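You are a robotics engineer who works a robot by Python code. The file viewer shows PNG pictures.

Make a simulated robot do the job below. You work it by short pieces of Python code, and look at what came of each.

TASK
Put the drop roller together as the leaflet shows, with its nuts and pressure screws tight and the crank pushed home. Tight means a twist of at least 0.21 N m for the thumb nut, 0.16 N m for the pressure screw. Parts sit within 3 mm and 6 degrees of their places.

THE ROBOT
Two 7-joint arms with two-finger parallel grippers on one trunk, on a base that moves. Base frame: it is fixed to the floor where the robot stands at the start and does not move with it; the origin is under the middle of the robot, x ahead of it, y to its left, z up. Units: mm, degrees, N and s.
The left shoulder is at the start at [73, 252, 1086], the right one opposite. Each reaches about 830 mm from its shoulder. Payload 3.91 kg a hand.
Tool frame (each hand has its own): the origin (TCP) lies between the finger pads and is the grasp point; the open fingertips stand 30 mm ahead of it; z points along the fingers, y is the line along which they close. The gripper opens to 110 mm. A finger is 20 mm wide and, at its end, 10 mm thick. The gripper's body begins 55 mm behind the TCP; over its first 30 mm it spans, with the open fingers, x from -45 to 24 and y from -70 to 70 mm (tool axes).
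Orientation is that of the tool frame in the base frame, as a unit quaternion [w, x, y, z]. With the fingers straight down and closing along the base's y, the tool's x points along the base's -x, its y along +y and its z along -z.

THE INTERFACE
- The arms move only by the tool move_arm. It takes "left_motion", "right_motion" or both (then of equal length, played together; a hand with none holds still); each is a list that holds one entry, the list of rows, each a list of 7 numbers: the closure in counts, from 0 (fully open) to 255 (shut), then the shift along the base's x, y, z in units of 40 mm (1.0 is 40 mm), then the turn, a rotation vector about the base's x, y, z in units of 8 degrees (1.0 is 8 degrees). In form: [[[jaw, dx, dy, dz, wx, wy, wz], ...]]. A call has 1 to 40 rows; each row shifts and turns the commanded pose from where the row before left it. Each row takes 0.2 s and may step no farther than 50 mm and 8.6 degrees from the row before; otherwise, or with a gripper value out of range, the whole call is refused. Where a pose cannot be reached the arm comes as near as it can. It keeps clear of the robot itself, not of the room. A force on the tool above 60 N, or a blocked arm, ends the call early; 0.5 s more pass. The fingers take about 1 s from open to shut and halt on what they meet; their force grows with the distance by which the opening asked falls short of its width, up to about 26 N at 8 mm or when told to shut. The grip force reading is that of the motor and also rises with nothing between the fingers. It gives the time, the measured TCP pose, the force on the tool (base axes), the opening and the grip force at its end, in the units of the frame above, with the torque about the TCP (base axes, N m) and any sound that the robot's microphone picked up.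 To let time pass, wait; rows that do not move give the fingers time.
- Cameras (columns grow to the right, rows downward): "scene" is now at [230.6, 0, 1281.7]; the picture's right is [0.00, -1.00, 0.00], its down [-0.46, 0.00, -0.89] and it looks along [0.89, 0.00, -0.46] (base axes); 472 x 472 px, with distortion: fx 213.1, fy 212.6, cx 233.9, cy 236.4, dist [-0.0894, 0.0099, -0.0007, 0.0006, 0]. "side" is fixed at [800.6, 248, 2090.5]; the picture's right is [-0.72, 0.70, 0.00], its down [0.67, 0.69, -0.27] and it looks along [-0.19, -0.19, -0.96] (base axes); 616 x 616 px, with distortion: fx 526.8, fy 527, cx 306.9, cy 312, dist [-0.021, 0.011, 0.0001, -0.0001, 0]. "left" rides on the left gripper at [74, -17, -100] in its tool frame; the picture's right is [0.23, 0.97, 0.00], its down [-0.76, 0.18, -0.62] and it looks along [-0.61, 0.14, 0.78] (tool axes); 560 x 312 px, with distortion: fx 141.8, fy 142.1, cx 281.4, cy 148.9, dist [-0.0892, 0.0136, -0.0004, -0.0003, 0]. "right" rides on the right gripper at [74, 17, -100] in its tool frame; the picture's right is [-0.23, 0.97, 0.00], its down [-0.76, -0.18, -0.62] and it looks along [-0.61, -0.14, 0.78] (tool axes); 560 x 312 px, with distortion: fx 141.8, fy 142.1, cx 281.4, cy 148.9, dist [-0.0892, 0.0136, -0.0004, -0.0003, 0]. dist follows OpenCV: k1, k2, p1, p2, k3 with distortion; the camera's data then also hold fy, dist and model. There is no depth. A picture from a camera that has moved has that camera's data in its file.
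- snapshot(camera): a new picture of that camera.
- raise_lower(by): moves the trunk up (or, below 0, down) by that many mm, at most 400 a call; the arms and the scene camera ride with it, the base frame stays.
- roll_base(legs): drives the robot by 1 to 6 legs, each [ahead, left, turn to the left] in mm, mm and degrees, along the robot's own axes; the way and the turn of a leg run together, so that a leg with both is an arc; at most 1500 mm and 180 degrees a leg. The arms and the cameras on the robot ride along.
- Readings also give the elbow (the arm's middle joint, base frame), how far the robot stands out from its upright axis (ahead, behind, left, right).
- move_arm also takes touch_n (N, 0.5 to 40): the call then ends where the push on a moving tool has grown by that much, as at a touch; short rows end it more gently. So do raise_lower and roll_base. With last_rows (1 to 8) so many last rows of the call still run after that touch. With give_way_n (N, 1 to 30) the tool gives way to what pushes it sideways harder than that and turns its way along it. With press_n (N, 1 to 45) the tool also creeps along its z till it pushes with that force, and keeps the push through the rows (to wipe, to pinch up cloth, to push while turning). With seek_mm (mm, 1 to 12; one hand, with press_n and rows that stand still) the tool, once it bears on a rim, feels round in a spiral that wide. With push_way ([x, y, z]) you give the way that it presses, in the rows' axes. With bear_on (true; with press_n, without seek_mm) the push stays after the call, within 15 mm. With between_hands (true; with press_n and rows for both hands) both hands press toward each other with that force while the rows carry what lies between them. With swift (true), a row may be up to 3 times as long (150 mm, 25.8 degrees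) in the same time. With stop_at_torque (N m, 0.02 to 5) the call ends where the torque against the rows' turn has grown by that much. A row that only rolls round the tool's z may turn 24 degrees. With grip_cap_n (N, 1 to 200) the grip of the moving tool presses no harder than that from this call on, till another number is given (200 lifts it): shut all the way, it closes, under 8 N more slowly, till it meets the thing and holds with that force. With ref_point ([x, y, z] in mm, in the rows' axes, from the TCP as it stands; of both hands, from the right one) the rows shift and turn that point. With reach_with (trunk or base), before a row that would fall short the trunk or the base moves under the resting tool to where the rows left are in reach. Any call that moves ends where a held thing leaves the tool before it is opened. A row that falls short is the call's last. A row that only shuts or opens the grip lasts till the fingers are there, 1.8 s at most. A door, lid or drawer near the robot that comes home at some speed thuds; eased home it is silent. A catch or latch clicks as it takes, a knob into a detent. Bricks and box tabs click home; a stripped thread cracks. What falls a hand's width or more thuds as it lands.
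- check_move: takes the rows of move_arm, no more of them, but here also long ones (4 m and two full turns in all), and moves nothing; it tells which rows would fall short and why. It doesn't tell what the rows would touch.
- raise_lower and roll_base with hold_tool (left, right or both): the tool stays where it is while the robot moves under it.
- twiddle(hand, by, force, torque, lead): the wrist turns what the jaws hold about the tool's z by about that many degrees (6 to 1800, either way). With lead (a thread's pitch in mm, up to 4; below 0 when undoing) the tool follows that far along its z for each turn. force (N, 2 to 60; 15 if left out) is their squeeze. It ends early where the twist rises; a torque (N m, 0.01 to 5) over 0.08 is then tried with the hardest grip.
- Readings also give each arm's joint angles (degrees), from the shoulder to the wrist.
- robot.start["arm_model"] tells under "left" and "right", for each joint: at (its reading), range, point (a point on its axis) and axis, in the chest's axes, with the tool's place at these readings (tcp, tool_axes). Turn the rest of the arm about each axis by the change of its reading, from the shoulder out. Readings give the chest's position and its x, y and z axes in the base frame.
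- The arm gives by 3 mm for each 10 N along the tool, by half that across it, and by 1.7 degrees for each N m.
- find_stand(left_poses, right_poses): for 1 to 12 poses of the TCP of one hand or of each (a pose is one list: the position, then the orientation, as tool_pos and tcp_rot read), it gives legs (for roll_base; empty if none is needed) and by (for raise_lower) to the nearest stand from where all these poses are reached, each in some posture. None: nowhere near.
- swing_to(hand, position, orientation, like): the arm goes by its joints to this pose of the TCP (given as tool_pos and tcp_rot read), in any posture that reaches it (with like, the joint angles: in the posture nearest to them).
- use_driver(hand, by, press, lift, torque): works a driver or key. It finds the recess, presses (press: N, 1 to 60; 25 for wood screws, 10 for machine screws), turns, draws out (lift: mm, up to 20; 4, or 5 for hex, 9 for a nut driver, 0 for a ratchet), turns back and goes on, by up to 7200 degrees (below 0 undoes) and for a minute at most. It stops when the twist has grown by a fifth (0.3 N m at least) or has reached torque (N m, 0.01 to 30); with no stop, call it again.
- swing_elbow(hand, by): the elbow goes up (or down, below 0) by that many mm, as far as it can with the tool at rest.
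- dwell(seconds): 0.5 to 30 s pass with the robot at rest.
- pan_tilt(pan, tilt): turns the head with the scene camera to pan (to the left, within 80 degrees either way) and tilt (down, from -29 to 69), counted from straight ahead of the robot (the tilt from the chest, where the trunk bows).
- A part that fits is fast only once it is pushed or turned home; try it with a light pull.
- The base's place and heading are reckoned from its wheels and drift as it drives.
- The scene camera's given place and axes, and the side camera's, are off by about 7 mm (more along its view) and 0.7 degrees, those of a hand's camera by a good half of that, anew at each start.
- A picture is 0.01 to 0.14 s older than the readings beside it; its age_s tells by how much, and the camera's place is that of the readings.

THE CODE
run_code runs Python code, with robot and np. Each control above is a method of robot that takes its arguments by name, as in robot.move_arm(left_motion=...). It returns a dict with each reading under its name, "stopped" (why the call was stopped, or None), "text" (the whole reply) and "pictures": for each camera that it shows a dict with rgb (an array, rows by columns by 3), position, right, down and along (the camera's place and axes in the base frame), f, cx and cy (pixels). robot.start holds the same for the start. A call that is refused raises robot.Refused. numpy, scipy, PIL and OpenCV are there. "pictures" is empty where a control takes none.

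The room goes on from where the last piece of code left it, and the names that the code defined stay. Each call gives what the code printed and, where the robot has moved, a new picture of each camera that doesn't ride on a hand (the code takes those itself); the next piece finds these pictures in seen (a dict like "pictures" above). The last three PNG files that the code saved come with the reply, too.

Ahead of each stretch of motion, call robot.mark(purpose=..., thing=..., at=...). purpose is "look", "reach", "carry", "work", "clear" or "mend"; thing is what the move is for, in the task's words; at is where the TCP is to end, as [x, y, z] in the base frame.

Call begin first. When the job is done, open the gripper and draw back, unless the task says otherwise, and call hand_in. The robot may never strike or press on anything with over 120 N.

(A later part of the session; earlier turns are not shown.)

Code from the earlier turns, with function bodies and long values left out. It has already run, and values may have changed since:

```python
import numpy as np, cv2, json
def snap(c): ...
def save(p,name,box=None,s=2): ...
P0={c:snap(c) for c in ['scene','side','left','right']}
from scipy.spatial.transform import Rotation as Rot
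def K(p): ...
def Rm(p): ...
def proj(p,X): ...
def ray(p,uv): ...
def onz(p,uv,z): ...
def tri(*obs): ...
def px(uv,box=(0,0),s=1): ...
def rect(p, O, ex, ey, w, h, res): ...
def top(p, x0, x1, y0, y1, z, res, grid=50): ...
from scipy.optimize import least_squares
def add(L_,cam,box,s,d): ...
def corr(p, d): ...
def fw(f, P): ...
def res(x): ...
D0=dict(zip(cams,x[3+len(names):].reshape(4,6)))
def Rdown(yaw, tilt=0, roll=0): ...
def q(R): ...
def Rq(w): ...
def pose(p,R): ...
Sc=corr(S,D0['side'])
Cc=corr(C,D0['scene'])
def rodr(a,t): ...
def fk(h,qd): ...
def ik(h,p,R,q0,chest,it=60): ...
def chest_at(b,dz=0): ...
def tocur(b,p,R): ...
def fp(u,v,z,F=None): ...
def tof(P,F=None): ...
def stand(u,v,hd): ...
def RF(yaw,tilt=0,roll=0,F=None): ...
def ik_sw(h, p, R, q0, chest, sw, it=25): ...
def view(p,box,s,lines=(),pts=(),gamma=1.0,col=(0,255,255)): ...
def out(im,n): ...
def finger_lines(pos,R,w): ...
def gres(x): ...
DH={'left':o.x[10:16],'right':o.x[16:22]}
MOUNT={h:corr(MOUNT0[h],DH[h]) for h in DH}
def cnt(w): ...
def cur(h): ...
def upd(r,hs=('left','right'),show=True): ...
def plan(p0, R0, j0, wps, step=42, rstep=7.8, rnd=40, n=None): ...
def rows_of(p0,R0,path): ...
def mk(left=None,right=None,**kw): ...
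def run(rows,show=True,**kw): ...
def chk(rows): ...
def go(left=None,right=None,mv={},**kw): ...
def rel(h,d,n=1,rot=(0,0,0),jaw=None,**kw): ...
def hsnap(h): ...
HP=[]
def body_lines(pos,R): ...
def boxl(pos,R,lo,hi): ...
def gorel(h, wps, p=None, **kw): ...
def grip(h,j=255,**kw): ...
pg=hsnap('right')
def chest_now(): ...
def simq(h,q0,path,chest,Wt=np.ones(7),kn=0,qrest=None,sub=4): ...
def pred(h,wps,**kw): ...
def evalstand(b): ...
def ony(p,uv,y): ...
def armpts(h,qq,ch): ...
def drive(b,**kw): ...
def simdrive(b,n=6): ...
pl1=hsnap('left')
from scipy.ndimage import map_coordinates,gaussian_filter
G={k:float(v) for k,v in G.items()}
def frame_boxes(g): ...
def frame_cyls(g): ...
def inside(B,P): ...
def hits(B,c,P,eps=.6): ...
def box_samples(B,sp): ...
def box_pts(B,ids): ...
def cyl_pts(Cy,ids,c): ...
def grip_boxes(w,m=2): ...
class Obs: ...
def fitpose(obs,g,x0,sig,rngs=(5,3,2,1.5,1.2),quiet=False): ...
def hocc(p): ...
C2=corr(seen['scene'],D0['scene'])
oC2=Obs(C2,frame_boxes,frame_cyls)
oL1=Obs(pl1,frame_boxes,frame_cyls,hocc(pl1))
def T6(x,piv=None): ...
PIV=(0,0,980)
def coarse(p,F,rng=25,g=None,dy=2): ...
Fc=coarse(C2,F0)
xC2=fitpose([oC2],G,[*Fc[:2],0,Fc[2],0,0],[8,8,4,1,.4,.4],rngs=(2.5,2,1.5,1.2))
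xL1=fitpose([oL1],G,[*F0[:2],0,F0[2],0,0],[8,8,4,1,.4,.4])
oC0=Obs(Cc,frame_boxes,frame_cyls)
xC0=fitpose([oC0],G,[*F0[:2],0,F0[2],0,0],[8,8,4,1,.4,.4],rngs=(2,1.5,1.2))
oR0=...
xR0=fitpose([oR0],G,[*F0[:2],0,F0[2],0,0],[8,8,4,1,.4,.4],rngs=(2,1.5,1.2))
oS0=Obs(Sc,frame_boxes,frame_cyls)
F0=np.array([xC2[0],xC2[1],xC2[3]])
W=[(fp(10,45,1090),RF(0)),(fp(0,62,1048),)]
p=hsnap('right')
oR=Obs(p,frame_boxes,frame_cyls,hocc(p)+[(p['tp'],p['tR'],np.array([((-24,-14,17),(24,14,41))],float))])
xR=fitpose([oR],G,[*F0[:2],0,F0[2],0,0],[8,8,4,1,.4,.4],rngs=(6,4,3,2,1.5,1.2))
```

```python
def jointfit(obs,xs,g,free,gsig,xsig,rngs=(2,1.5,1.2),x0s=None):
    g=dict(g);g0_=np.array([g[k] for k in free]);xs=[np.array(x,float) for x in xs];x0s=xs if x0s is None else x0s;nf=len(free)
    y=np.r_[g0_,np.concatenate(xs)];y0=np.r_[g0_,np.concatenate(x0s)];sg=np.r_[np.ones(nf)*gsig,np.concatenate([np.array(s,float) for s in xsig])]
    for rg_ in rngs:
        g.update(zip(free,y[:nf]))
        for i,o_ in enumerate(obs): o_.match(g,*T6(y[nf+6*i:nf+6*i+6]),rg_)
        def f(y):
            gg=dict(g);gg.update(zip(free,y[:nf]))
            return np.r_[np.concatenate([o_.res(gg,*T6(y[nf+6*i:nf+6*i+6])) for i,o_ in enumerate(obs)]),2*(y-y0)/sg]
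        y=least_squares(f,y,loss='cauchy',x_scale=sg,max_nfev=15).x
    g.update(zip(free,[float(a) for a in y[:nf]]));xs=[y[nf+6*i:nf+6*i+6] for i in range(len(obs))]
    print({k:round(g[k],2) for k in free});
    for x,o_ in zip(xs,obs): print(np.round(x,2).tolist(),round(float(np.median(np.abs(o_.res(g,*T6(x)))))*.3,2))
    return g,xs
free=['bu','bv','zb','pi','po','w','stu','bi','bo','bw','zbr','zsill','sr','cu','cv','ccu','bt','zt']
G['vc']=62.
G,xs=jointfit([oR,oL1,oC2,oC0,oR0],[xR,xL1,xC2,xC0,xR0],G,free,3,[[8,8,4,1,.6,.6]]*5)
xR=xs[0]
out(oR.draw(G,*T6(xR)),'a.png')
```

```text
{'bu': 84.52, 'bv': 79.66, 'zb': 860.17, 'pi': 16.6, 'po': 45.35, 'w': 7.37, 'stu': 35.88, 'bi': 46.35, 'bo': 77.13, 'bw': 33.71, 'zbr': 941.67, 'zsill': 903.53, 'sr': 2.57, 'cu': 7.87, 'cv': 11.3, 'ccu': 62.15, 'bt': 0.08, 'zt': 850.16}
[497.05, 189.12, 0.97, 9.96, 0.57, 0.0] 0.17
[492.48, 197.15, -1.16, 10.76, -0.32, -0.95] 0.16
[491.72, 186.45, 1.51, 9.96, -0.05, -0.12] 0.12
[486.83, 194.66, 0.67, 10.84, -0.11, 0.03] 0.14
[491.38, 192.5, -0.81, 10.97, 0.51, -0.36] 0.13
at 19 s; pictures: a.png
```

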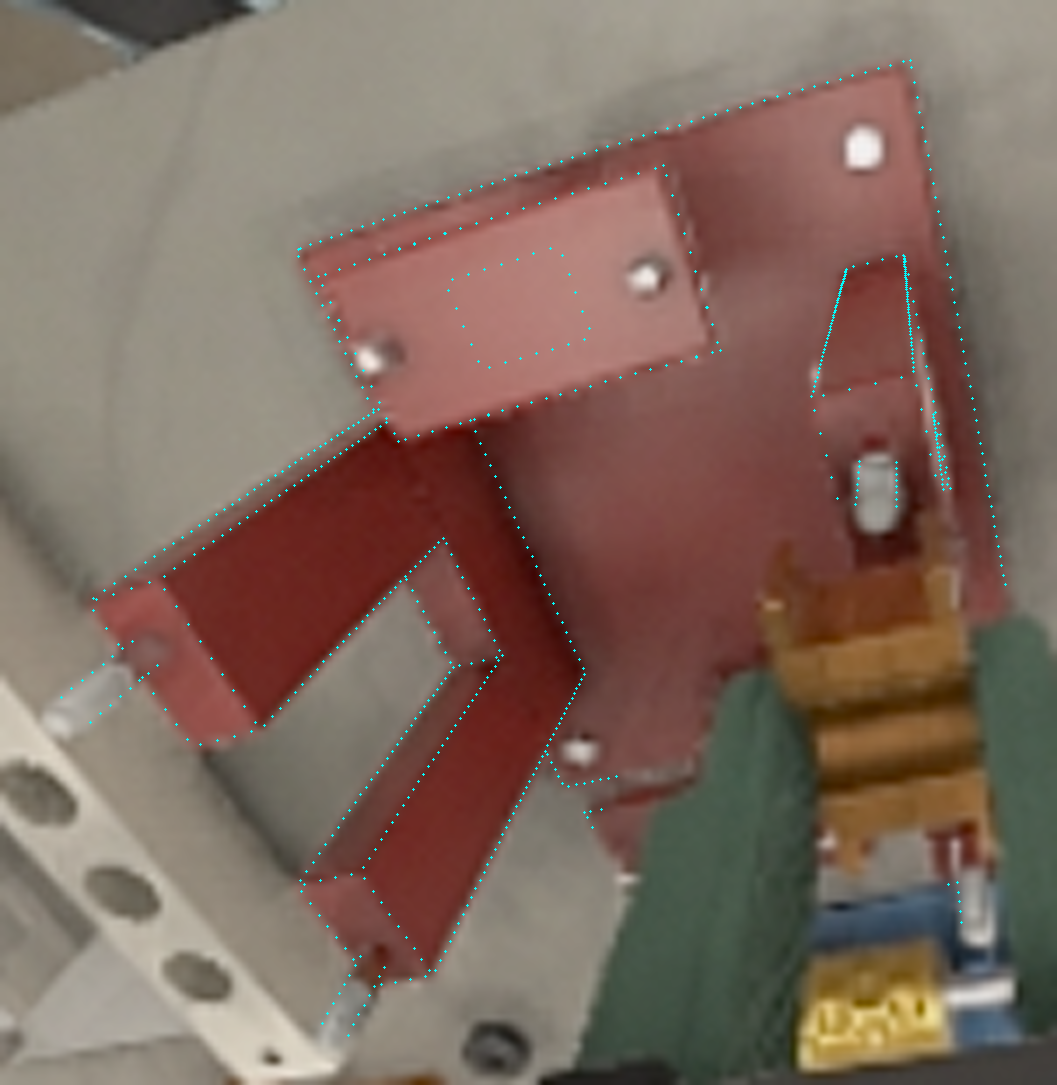

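```python
def blk_boxes(g):
    bl,bw,fl,fi,H=g['bl'],g['bw'],g['fl'],g['fi'],g['H']
    return np.array([((-bl,-bw,0),(bl,bw,H))]+[((min(a*bl,a*fl),min(b*fi,b*bw),0),(max(a*bl,a*fl),max(b*fi,b*bw),H)) for a in(1,-1) for b in(1,-1)],float)
GB=dict(bl=16,bw=12,fl=22,fi=8.3,H=20)
def toolcam(p):
    c=dict(MOUNT[p['hand']]);c['rgb']=p['rgb'];return c
def upcam(p):
    # camera in the 'upright tool' frame: x=-tool x, y=tool y, z=-tool z, origin TCP
    c=toolcam(p);Fm=np.array([-1,1,-1.])
    for k in('position','right','down','along'): c[k]=c[k]*Fm
    return c
FLIP=Rot.from_quat([0,1,0,0])
def upocc(p,m=0): return [(np.zeros(3),FLIP,grip_boxes(p['w']+2.5,m))]
nogroove=lambda P,uv:np.abs(P[:,0])>8.5
PIV=(0,0,0)
pre=HP[0]
o1=Obs(pre,blk_boxes,None,hocc(pre),1.5,nogroove);x1=fitpose([o1],GB,[501.3,-358.5,851,98,0,0],[3,3,2,3,.3,.3],rngs=(2,1.5))
o2=Obs(upcam(pg),blk_boxes,None,upocc(pg),1.5,nogroove);x2=fitpose([o2],GB,[0,0,-39.3,0,0,0],[3,3,1.5,2,1,1],rngs=(3,2,1.5))
o3=Obs(upcam(p),blk_boxes,None,upocc(p),1.5,nogroove);x3=fitpose([o3],GB,x2,[3,3,1.5,2,1,1],rngs=(2,1.5))
GB,xs=jointfit([o1,o2,o3],[x1,x2,x3],GB,['bl','bw','fl','fi','H'],np.array([2,.3,2,1,1]),[[3,3,2,3,.5,.5],[3,3,1.5,2,1,1],[3,3,1.5,2,1,1]])
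out(np.hstack([o.draw(GB,*T6(x),box=b,sc=10) for o,x,b in zip([o1,o2,o3],xs,[(260,70,305,150),(258,85,303,165),(258,85,303,165)])]),'b.png')
xb=xs[2]
```

```text
fit [500.77, -358.24, 850.75, 98.61, -0.12, -0.02] n 185 med px 0.18 sd [0.18, 0.47, 1.32, 0.5, 0.5, 0.3]
fit [-0.24, -1.75, -39.88, -1.76, 2.39, -0.46] n 172 med px 0.26 sd [0.57, 0.44, 1.01, 0.47, 1.01, 1.29]
fit [-0.68, -2.28, -39.72, -2.18, 3.22, -2.19] n 182 med px 0.2 sd [0.54, 0.3, 0.82, 0.44, 0.87, 0.99]
{'bl': 15.36, 'bw': 11.78, 'fl': 22.06, 'fi': 8.89, 'H': 20.83}
[500.89, -357.69, 851.1, 98.65, -0.25, -0.11] 0.1
[-0.37, -1.75, -40.21, -1.42, 1.03, -0.41] 0.15
[-0.55, -1.99, -39.81, -1.2, 0.97, -1.06] 0.16
at 19 s; pictures: b.png
```

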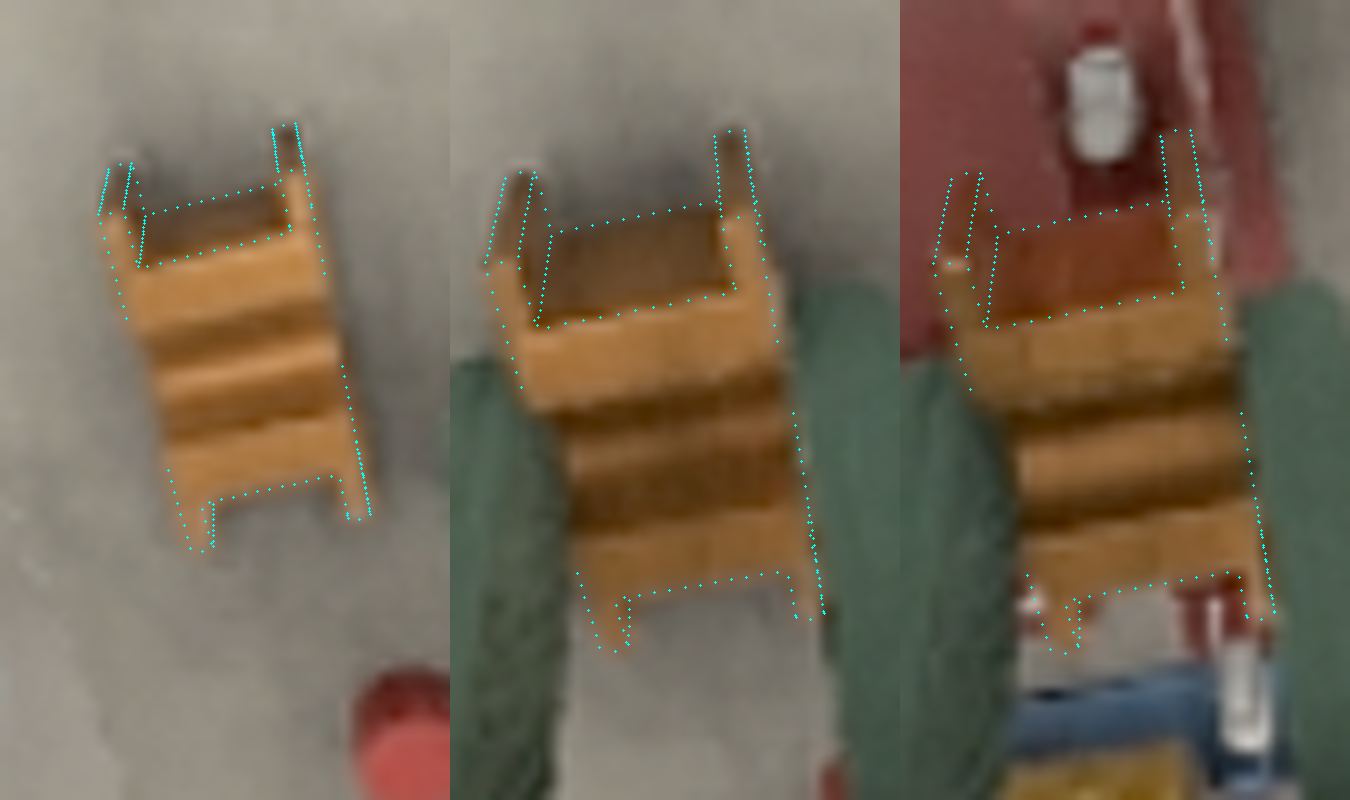

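```python
G['bt']=4.;PIV=(0,0,980)
S3=corr(seen['side'],D0['side']);pl3=hsnap('left')
tpw=fw([488.5,195,10.8],tof(p['tp'],[xR[0],xR[1],xR[3]]))[0];Rw=Rdown(10.5)
out(np.hstack([view(S3,(400,310,470,380),10,body_lines(tpw,Rw)+boxl(tpw,Rw,(-45,-13,-100),(-24,13,-68)),gamma=.7),view(S3,(400,310,470,380),10,gamma=.7)]),'a.png')
out(view(pl3,(330,0,560,110),6,body_lines(p['tp'],p['tR'])+boxl(p['tp'],p['tR'],(-45,-13,-100),(-24,13,-68))),'b.png')
out(view(seen['scene'],(115,300,235,410),9,gamma=.6),'c.png')
```

```text
at 19 s; pictures: a.png, b.png, c.png
```

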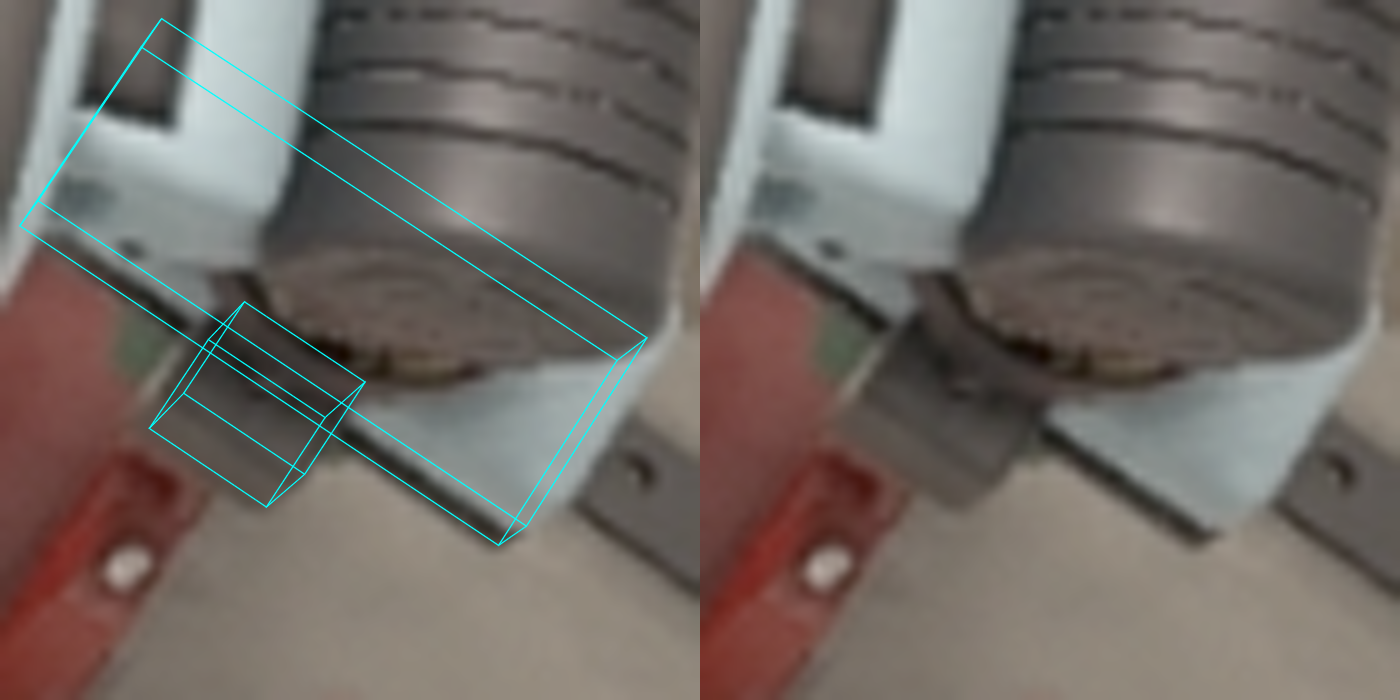

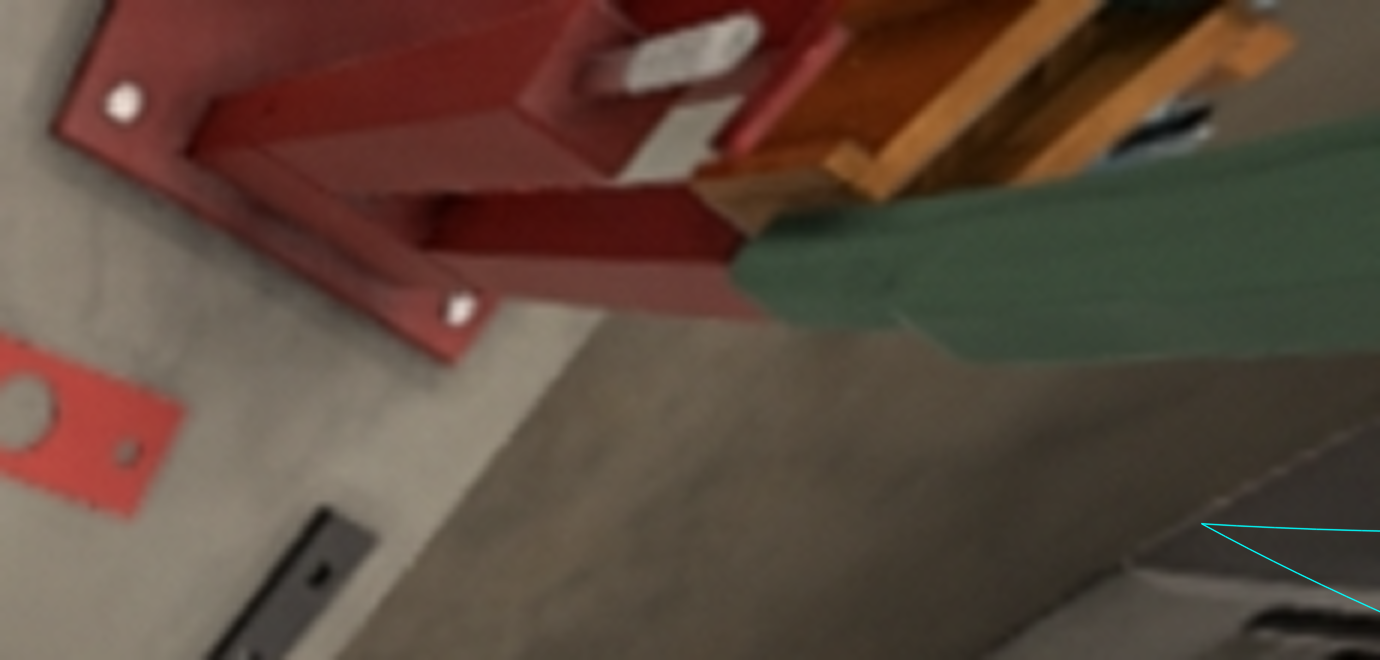

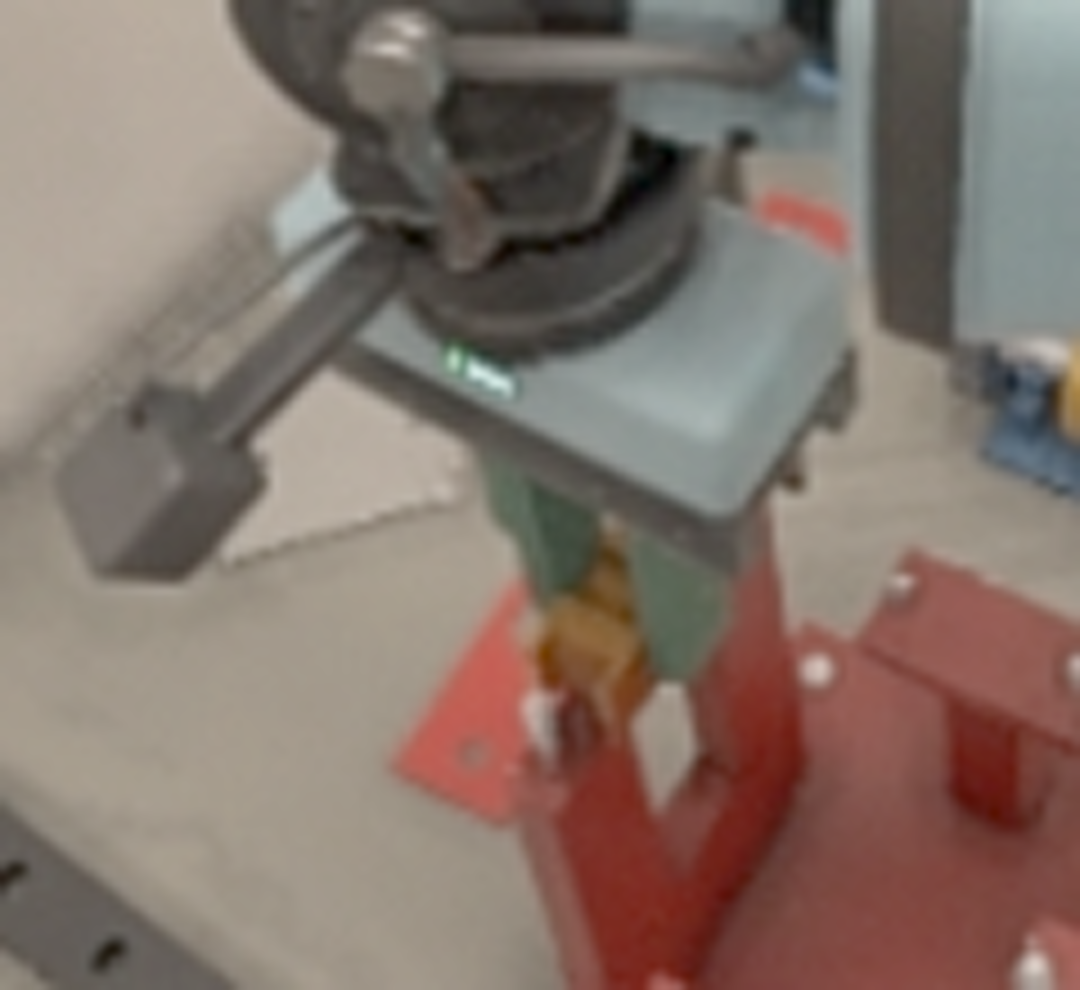

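```python
def frame_in(x): return T6(x,(0,0,980))
def place_delta(p,xF,xb,loc,yaw_off=0):
    # returns the tool pose (picture frame) that puts the held part's origin at frame point loc
    tF,RFm=frame_in(xF);Rup=p['tR']*FLIP
    Rpart=Rup*Rot.from_euler('ZYX',xb[3:6],degrees=True)
    yp=Rpart.as_euler('ZYX',degrees=True)[0];dy=(xF[3]+yaw_off-yp+90)%180-90
    Rn=Rot.from_euler('z',dy,degrees=True)*p['tR']
    tgt=tF+RFm.apply(loc);pn=tgt-(Rn*FLIP).apply(xb[:3])
    print('shift',np.round(pn-p['tp'],2),'turn',round(dy,2));return pn,Rn
xbm=np.array([-0.5,-1.9,-40,-1.0,0,0])
pn,Rn=place_delta(p,xR,xbm,(0,62,G['zp']+5))
robot.mark(purpose='carry',thing='lower bearing',at=[pn[0],pn[1],957])
gorel('right',[(pn,Rn),(np.r_[pn[:2],957],)],p,step=6,rnd=2,mv=dict(touch_n=3))
p2=hsnap('right');out(view(p2,(200,20,380,180),6,gamma=.7),'a.png')
```

```text
shift [ 7.2  6.5 -7. ] turn 1.33
t 21.4 stopped: stopped in row 10 (right hand): the force on the tool changed by as much as was asked; the commanded pose now lies on the row's line, as far along as the tool got
  right pos [ 488.   253.9 1010. ] uvz [   7.9   67.1 1010. ] yaw,roll,tilt [10.9  0.  -0.1] F [-0.1, -0.7, -1.8] T [0.01, 0.01, 0.0] w 24.0 26.3
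    q [92.5, -4.3, -88.8, 79.9, -98.2, 90.2, -71.9] elbow uvz [  84.5 -233.8 1201.6]
   {"right joints allow a turn about the tool's z of": [250.0, -100.0], 'stops so far': 1, 'stopped in row 10 (right hand)': "the force on the tool changed by as much as was asked; the commanded pose now lies on the row's line, as far along as the tool got"}
at 21 s; pictures: scene, side, a.png
```

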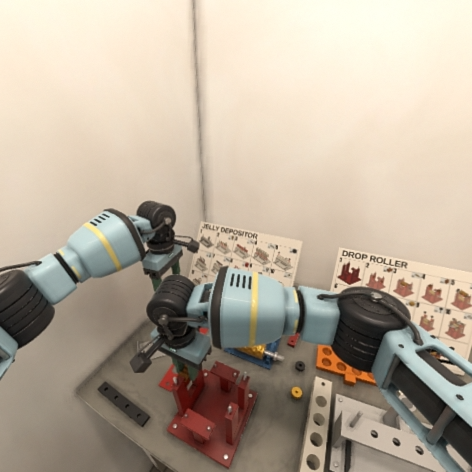

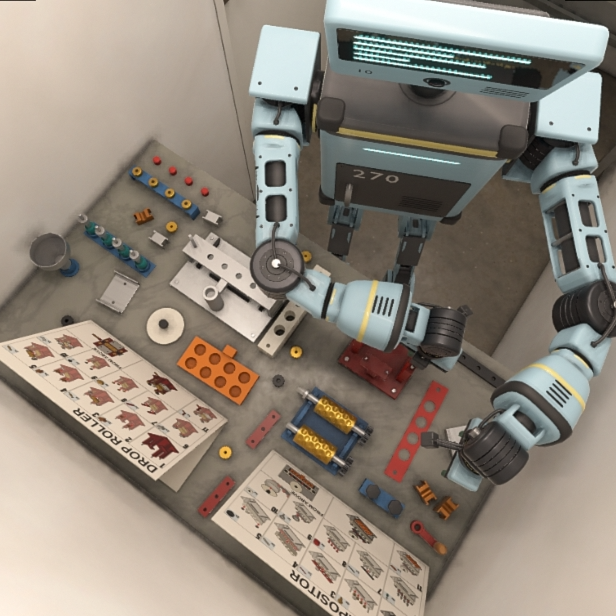

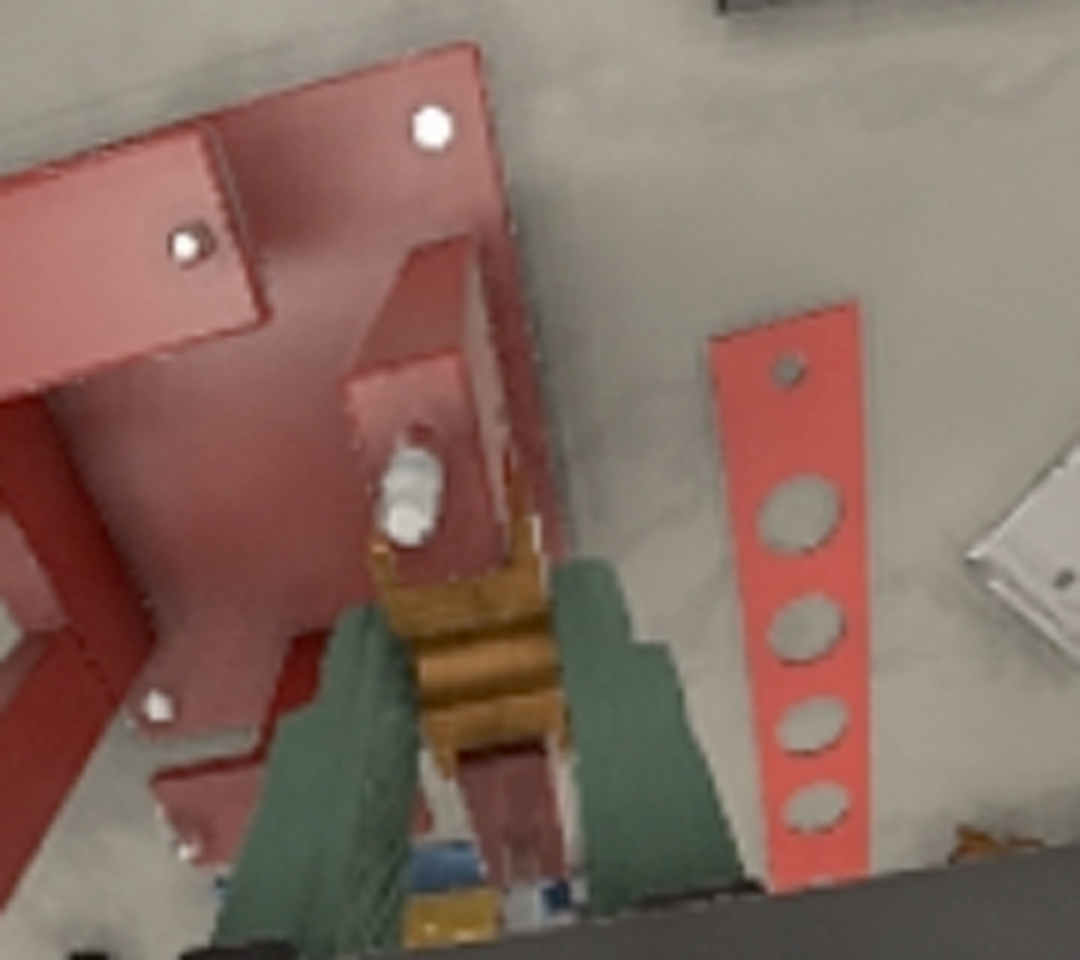

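```python
BLKOCC=np.array([((-24,-14,17),(24,14,41))],float)
def fitframe(p,held=BLKOCC,x0=None,rngs=(3,2,1.5,1.2),extra=(),name=None):
    o=Obs(p,frame_boxes,frame_cyls,hocc(p)+([(p['tp'],p['tR'],held)] if held is not None else [])+list(extra))
    global PIV;PIV=(0,0,980)
    x=fitpose([o],G,XF if x0 is None else x0,[5,5,3,1,.5,.5],rngs=rngs);p['xF']=x;p['oF']=o
    if name: out(o.draw(G,*T6(x)),name)
    return x
XF=np.array([497,189.1,1,9.96,0.3,0]);F0=XF[[0,1,3]].copy()
x=fitframe(p2,name='a.png');print(p2['tp'],p2['rp'])
place_delta(p2,x,xbm,(0,62,971));
```

```text
fit [498.17, 190.21, 1.07, 9.88, 0.31, -0.15] n 678 med px 0.2 sd [0.14, 0.11, 0.25, 0.07, 0.09, 0.09]
[ 488.3  252.7 1010.5] [ 488.   253.9 1010. ]
shift [-0.5  0.4  1.4] turn 0.12
at 21 s; pictures: a.png
```

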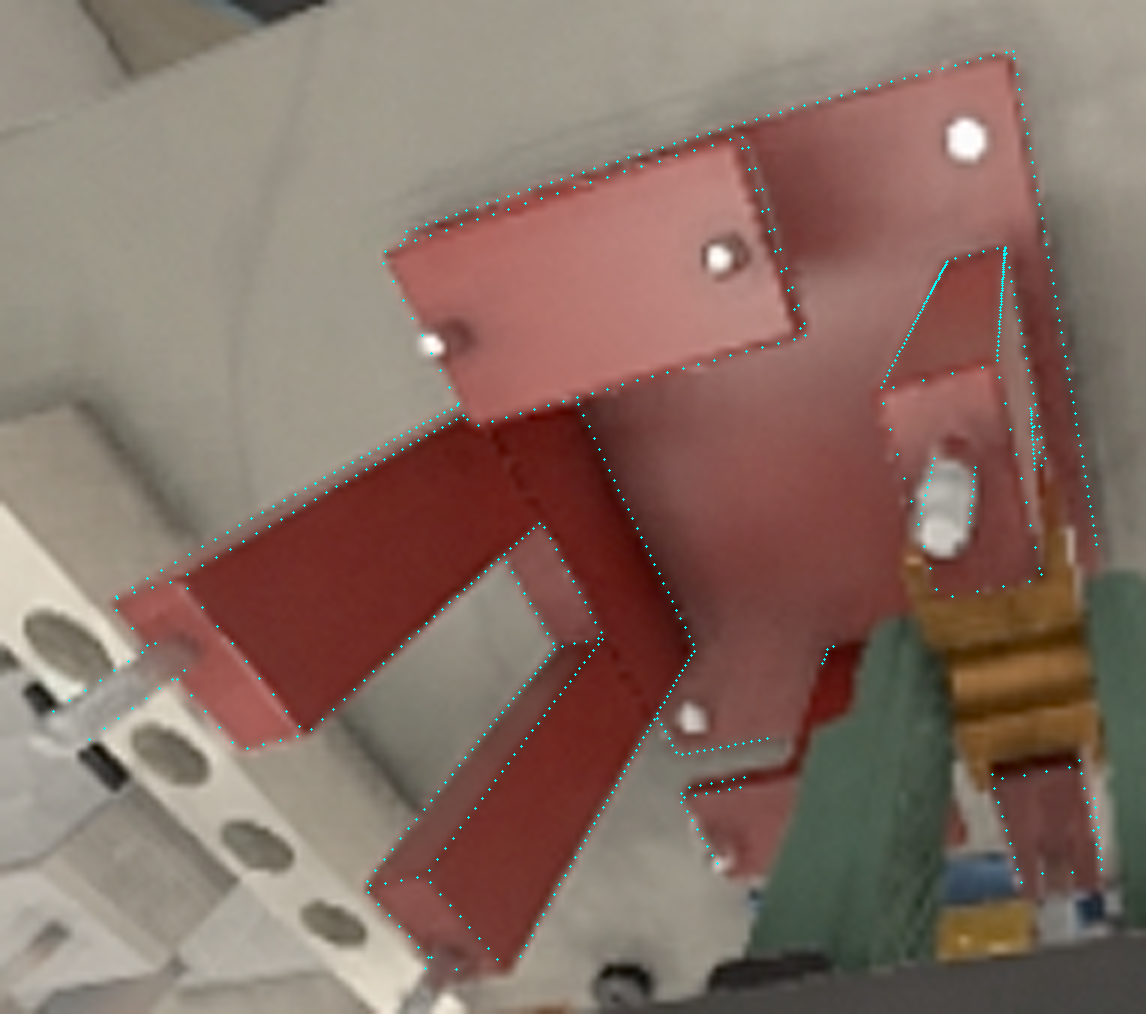

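```python
r=rel('right',(-0.4,0.3,957-1010.3),n=11,touch_n=5)
p3=hsnap('right');x=fitframe(p3,name='a.png');print(p3['tp'],p3['rp'])
place_delta(p3,x,xbm,(0,62,904));
```

```text
t 24.2 stopped: stopped in row 11 (right hand): the force on the tool changed by as much as was asked; the commanded pose now lies on the row's line, as far along as the tool got
  right pos [486.7 252.7 963.5] uvz [  0.9  64.4 963.5] yaw,roll,tilt [10.9  0.  -0.1] F [-0.1, -1.2, 0.2] T [-0.05, 0.01, -0.04] w 24.0 25.9
    q [88.7, -4.6, -92.1, 77.9, -101.2, 86.3, -72.8] elbow uvz [  70.  -234.1 1176.4]
   {"right joints allow a turn about the tool's z of": [260.0, -100.0], 'stops so far': 1, 'stopped in row 11 (right hand)': "the force on the tool changed by as much as was asked; the commanded pose now lies on the row's line, as far along as the tool got"}
fit [497.52, 190.41, 0.46, 9.92, 0.23, -0.28] n 609 med px 0.22 sd [0.09, 0.08, 0.14, 0.05, 0.06, 0.07]
[487.6 252.6 964. ] [486.7 252.7 963.5]
shift [ -0.8   0.4 -19.9] turn 0.17
at 24 s; pictures: scene, side, a.png
```

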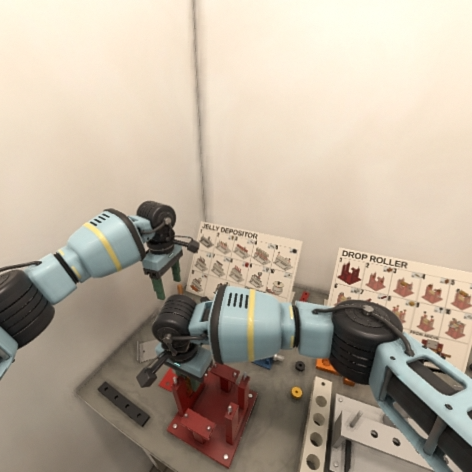

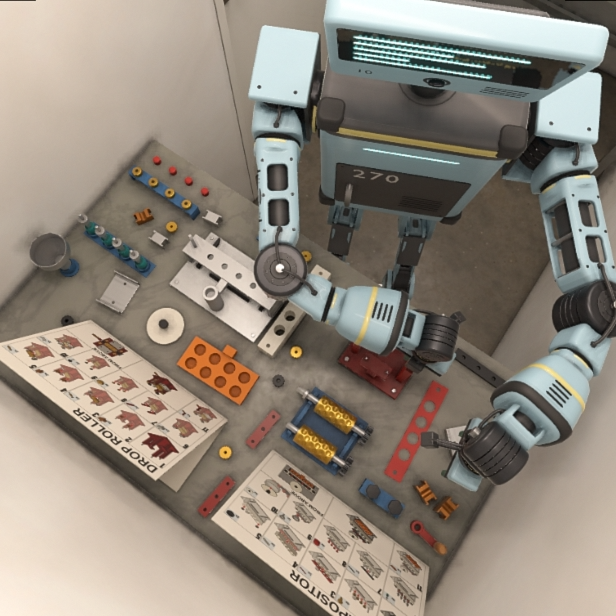

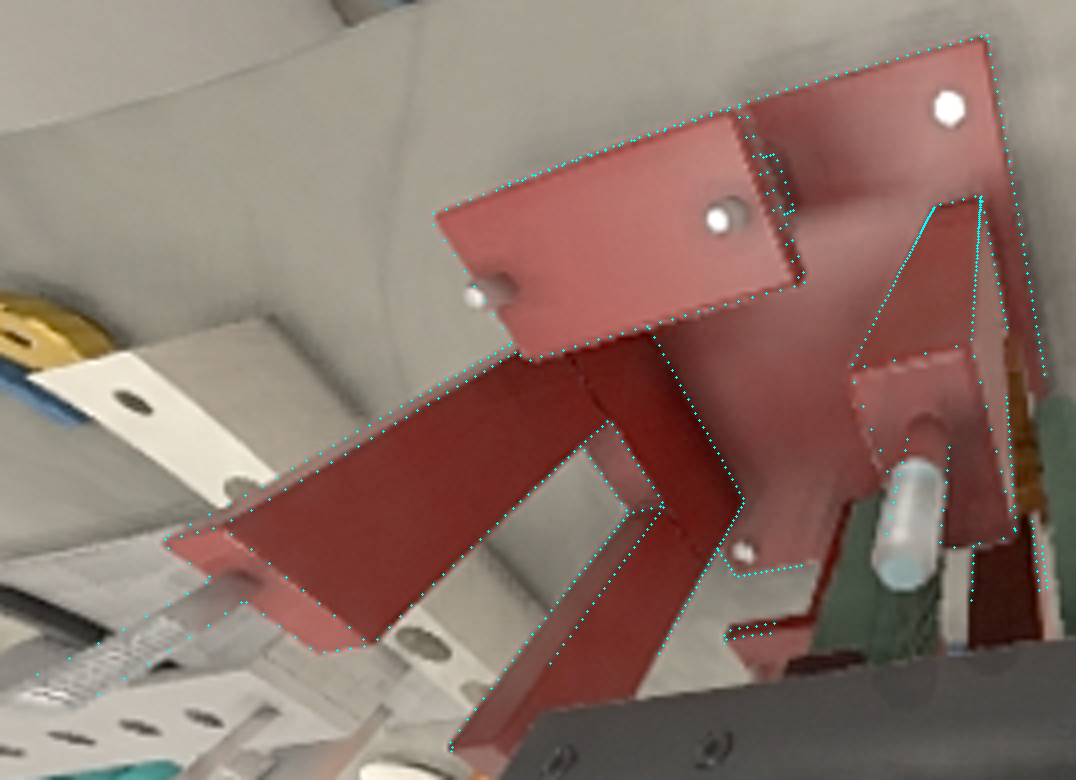

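```python
r=robot.dwell(seconds=0.5);upd(r,('right',))
```

```text
t 24.7 stopped: None
  right pos [486.7 252.7 963.5] uvz [  0.9  64.4 963.5] yaw,roll,tilt [10.9  0.  -0.1] F [-2.1, -2.1, 0.0] T [-0.06, -0.07, -0.03] w 24.0 26.2
    q [88.7, -4.6, -92.1, 77.8, -101.2, 86.3, -72.8] elbow uvz [  70.  -234.1 1176.4]
   {'left_mean force': [-0.1, 0.14, 0.27], 'right_mean force': [-1.37, -0.8, 0.34], 'stops so far': 1}
at 25 s; pictures: scene, side
```

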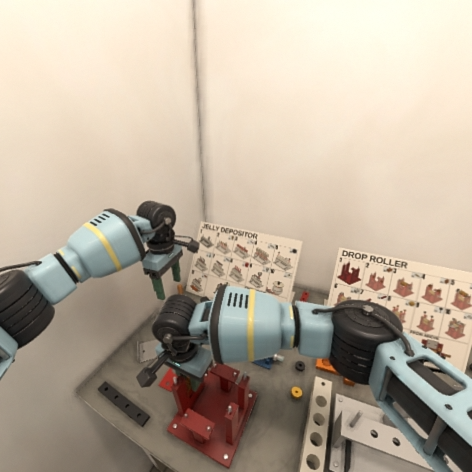

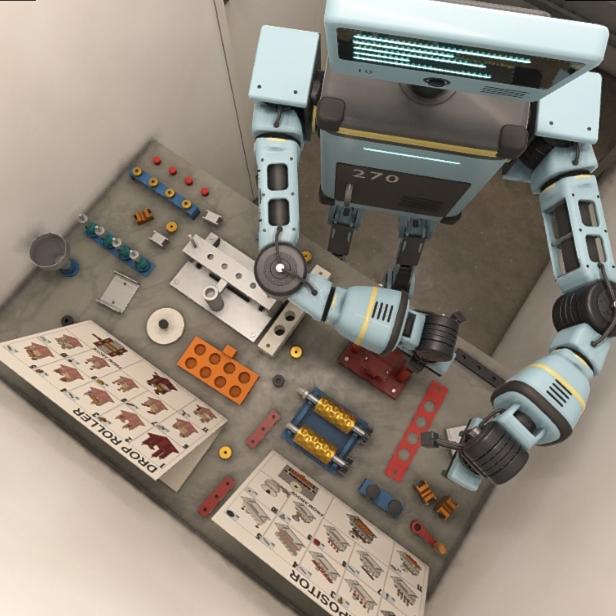

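```python
FOLD=np.array([487.7,195.1,10.8])
def uv_old(x,y,z=0): return tof([x,y,z],FOLD)
robot.mark(purpose='clear',thing='lower bearing',at=fp(0,62,1075).tolist())
grip('right',cnt(40))
p4=hsnap('right');out(view(p4,(200,20,380,180),6,gamma=.7),'a.png')
F0=np.array([497.5,189.8,9.92])
uC=uv_old(679.5,-480.5);print(uC)
W=[(fp(0,64,1075),),(fp(40,-200,1090),RF(-10)),(fp(uC[0],uC[1]+40,1040),RF(-30),cnt(46)),(fp(uC[0],uC[1],940),)]
Q,E=pred('right',W);print(E)
```

```text
t 25.2 stopped: None
  right pos [488.1 254.2 964.9] uvz [  2.5  65.7 964.9] yaw,roll,tilt [10.8  0.  -0.1] F [0.6, -0.3, -0.8] T [0.02, 0.0, -0.01] w 39.6 0.1
    q [88.8, -4.7, -92.1, 77.7, -101.2, 86.3, -72.9] elbow uvz [  70.  -234.1 1176.4]
   {'left_mean force': [0.3, 0.21, -0.07], 'right_mean force': [-0.99, -0.59, -0.33], "right joints allow a turn about the tool's z of": [260.0, -100.0], 'stops so far': 1}
[  61.8 -699.6    0. ]
right elbow v range -755.0 -235.0 z min 1190.0 end [-207.8 -755.3 1269.6] q end [  88.8  121.8 -106.3  114.3  -95.4   63.5 -132.1] margin [72. 19. 41.  0. 64. 17. 40.]
[[  72.5 -235.3 1189.6]
 [  75.9 -235.  1210.5]
 [  80.5 -239.3 1228.3]
 [  94.  -261.1 1235. ]
 [ 110.8 -296.5 1233.8]
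 [ 123.3 -333.6 1232.8]
 [ 131.5 -372.2 1232.3]
 [ 135.1 -412.5 1232.2]
 [ 133.6 -454.7 1232.7]
 [ 126.4 -498.4 1232.8]
 [ 112.4 -543.2 1232. ]
 [  90.7 -588.5 1232.3]
 [  60.6 -632.5 1234.6]
 [  22.2 -672.7 1239.6]
 [ -22.5 -706.  1246.9]
 [ -69.3 -730.  1255.5]
 [-114.1 -744.8 1264.1]
 [-153.1 -752.1 1271.4]
 [-184.4 -754.5 1276.8]
 [-207.9 -754.3 1280.4]
 [-222.4 -753.5 1281.9]
 [-225.2 -753.4 1280.4]
 [-218.7 -754.3 1275.8]
 [-211.5 -755.  1271.6]
 [-207.8 -755.3 1269.6]]
at 25 s; pictures: scene, side, a.png
```

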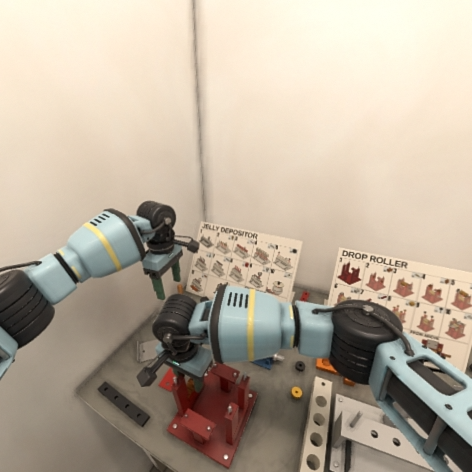

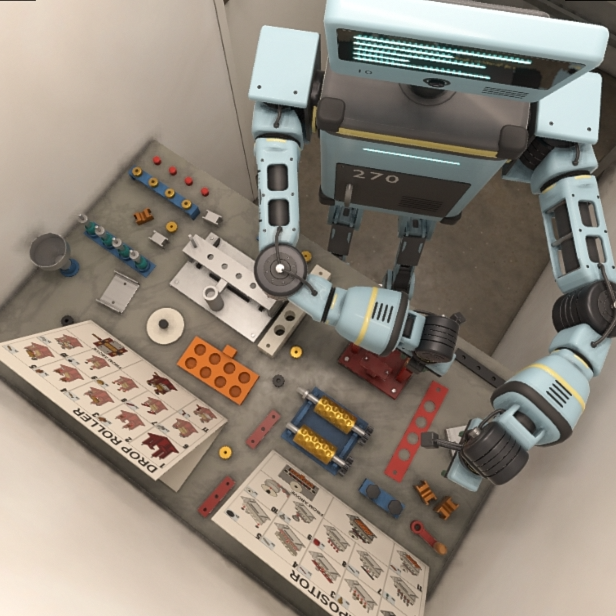

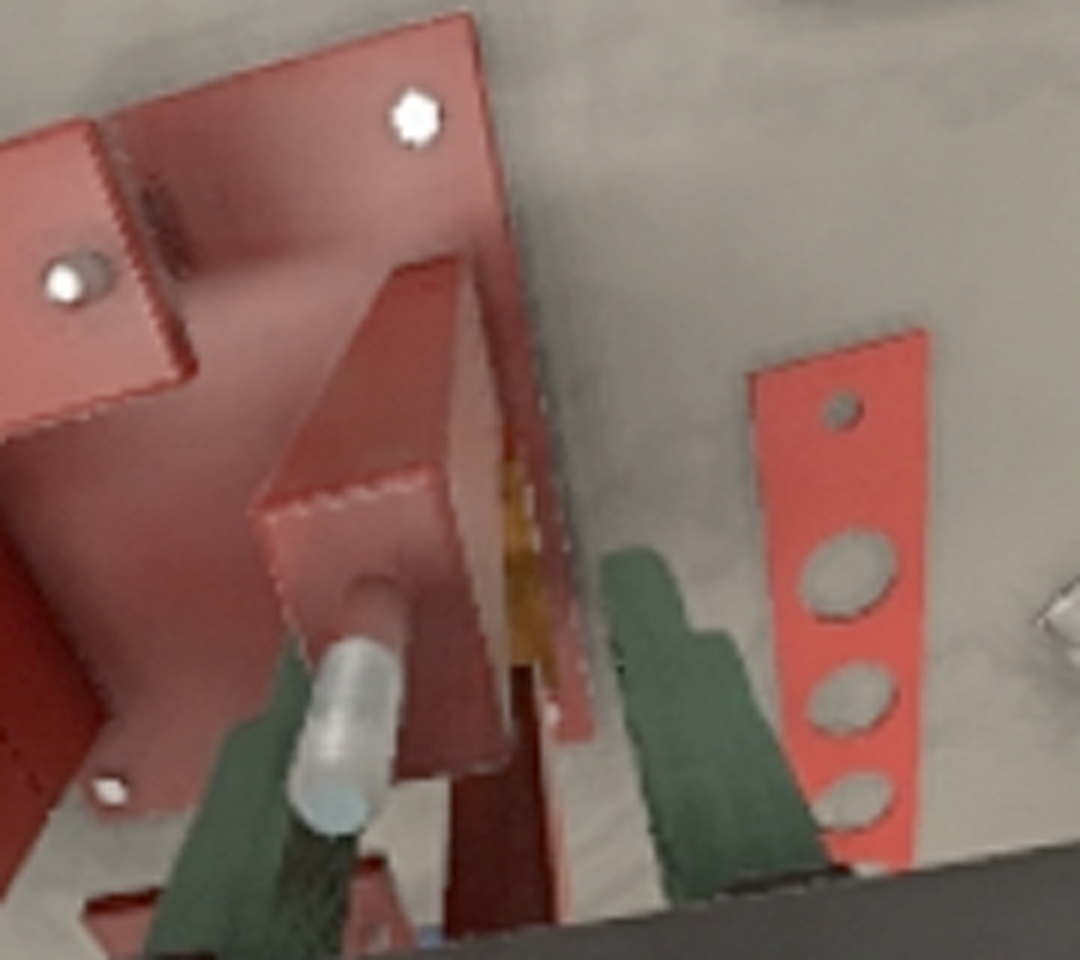

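```python
def vline(obs):
    A=[];b=[]
    for p_,uv in obs:
        d=ray(p_,uv)[:2];d/=np.linalg.norm(d);n=np.array([-d[1],d[0]]);A.append(n);b.append(n@p_['position'][:2])
    return np.linalg.lstsq(np.array(A),np.array(b),rcond=None)[0]
Rc0=corr(P0['right'],DH['right'])
X=vline([(Sc,px((432,10),s=2)),(Sc,px((470,200),s=2)),(Sc,px((503,385),s=2)),(Rc0,px((140,151),s=2)),(Rc0,px((385,99),s=2))]);print('seam',uv_old(*X))
print('seam foot',uv_old(*onz(Sc,px((506,398),s=2),0)))
def ray_u(p_,uv,u,F):
    a=tof(p_['position'],F);b=tof(p_['position']+100*ray(p_,uv),F)-a;return a+b*(u-a[0])/b[0]
out(view(Sc,(0,0,330,330),4),'a.png')
out(view(Cc,(300,150,472,330),6),'b.png')
for W in ([(fp(0,64,1075),),(fp(130,-200,1075),RF(-10)),(fp(130,-620,1045),RF(-30),cnt(46)),(fp(uC[0],uC[1],1000),),(fp(uC[0],uC[1],940),)],):
    Q,E=pred('right',W);print(E[-8:])
```

```text
seam [-465.  -842.1    0. ]
seam foot [-458.2 -842.1    0. ]
right elbow v range -755.0 -235.0 z min 1190.0 end [-207.4 -755.2 1270.3] q end [  88.5  121.7 -106.2  114.3  -95.3   63.3 -132.1] margin [72. 19. 41. 15. 64. 18. 39.]
[[-109.  -743.6 1261.4]
 [-133.2 -749.2 1265.8]
 [-158.  -752.9 1270.1]
 [-187.1 -754.8 1274.8]
 [-214.6 -754.3 1278.6]
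 [-221.8 -754.  1277.4]
 [-212.4 -754.9 1272.6]
 [-207.4 -755.2 1270.3]]
at 25 s; pictures: a.png, b.png
```

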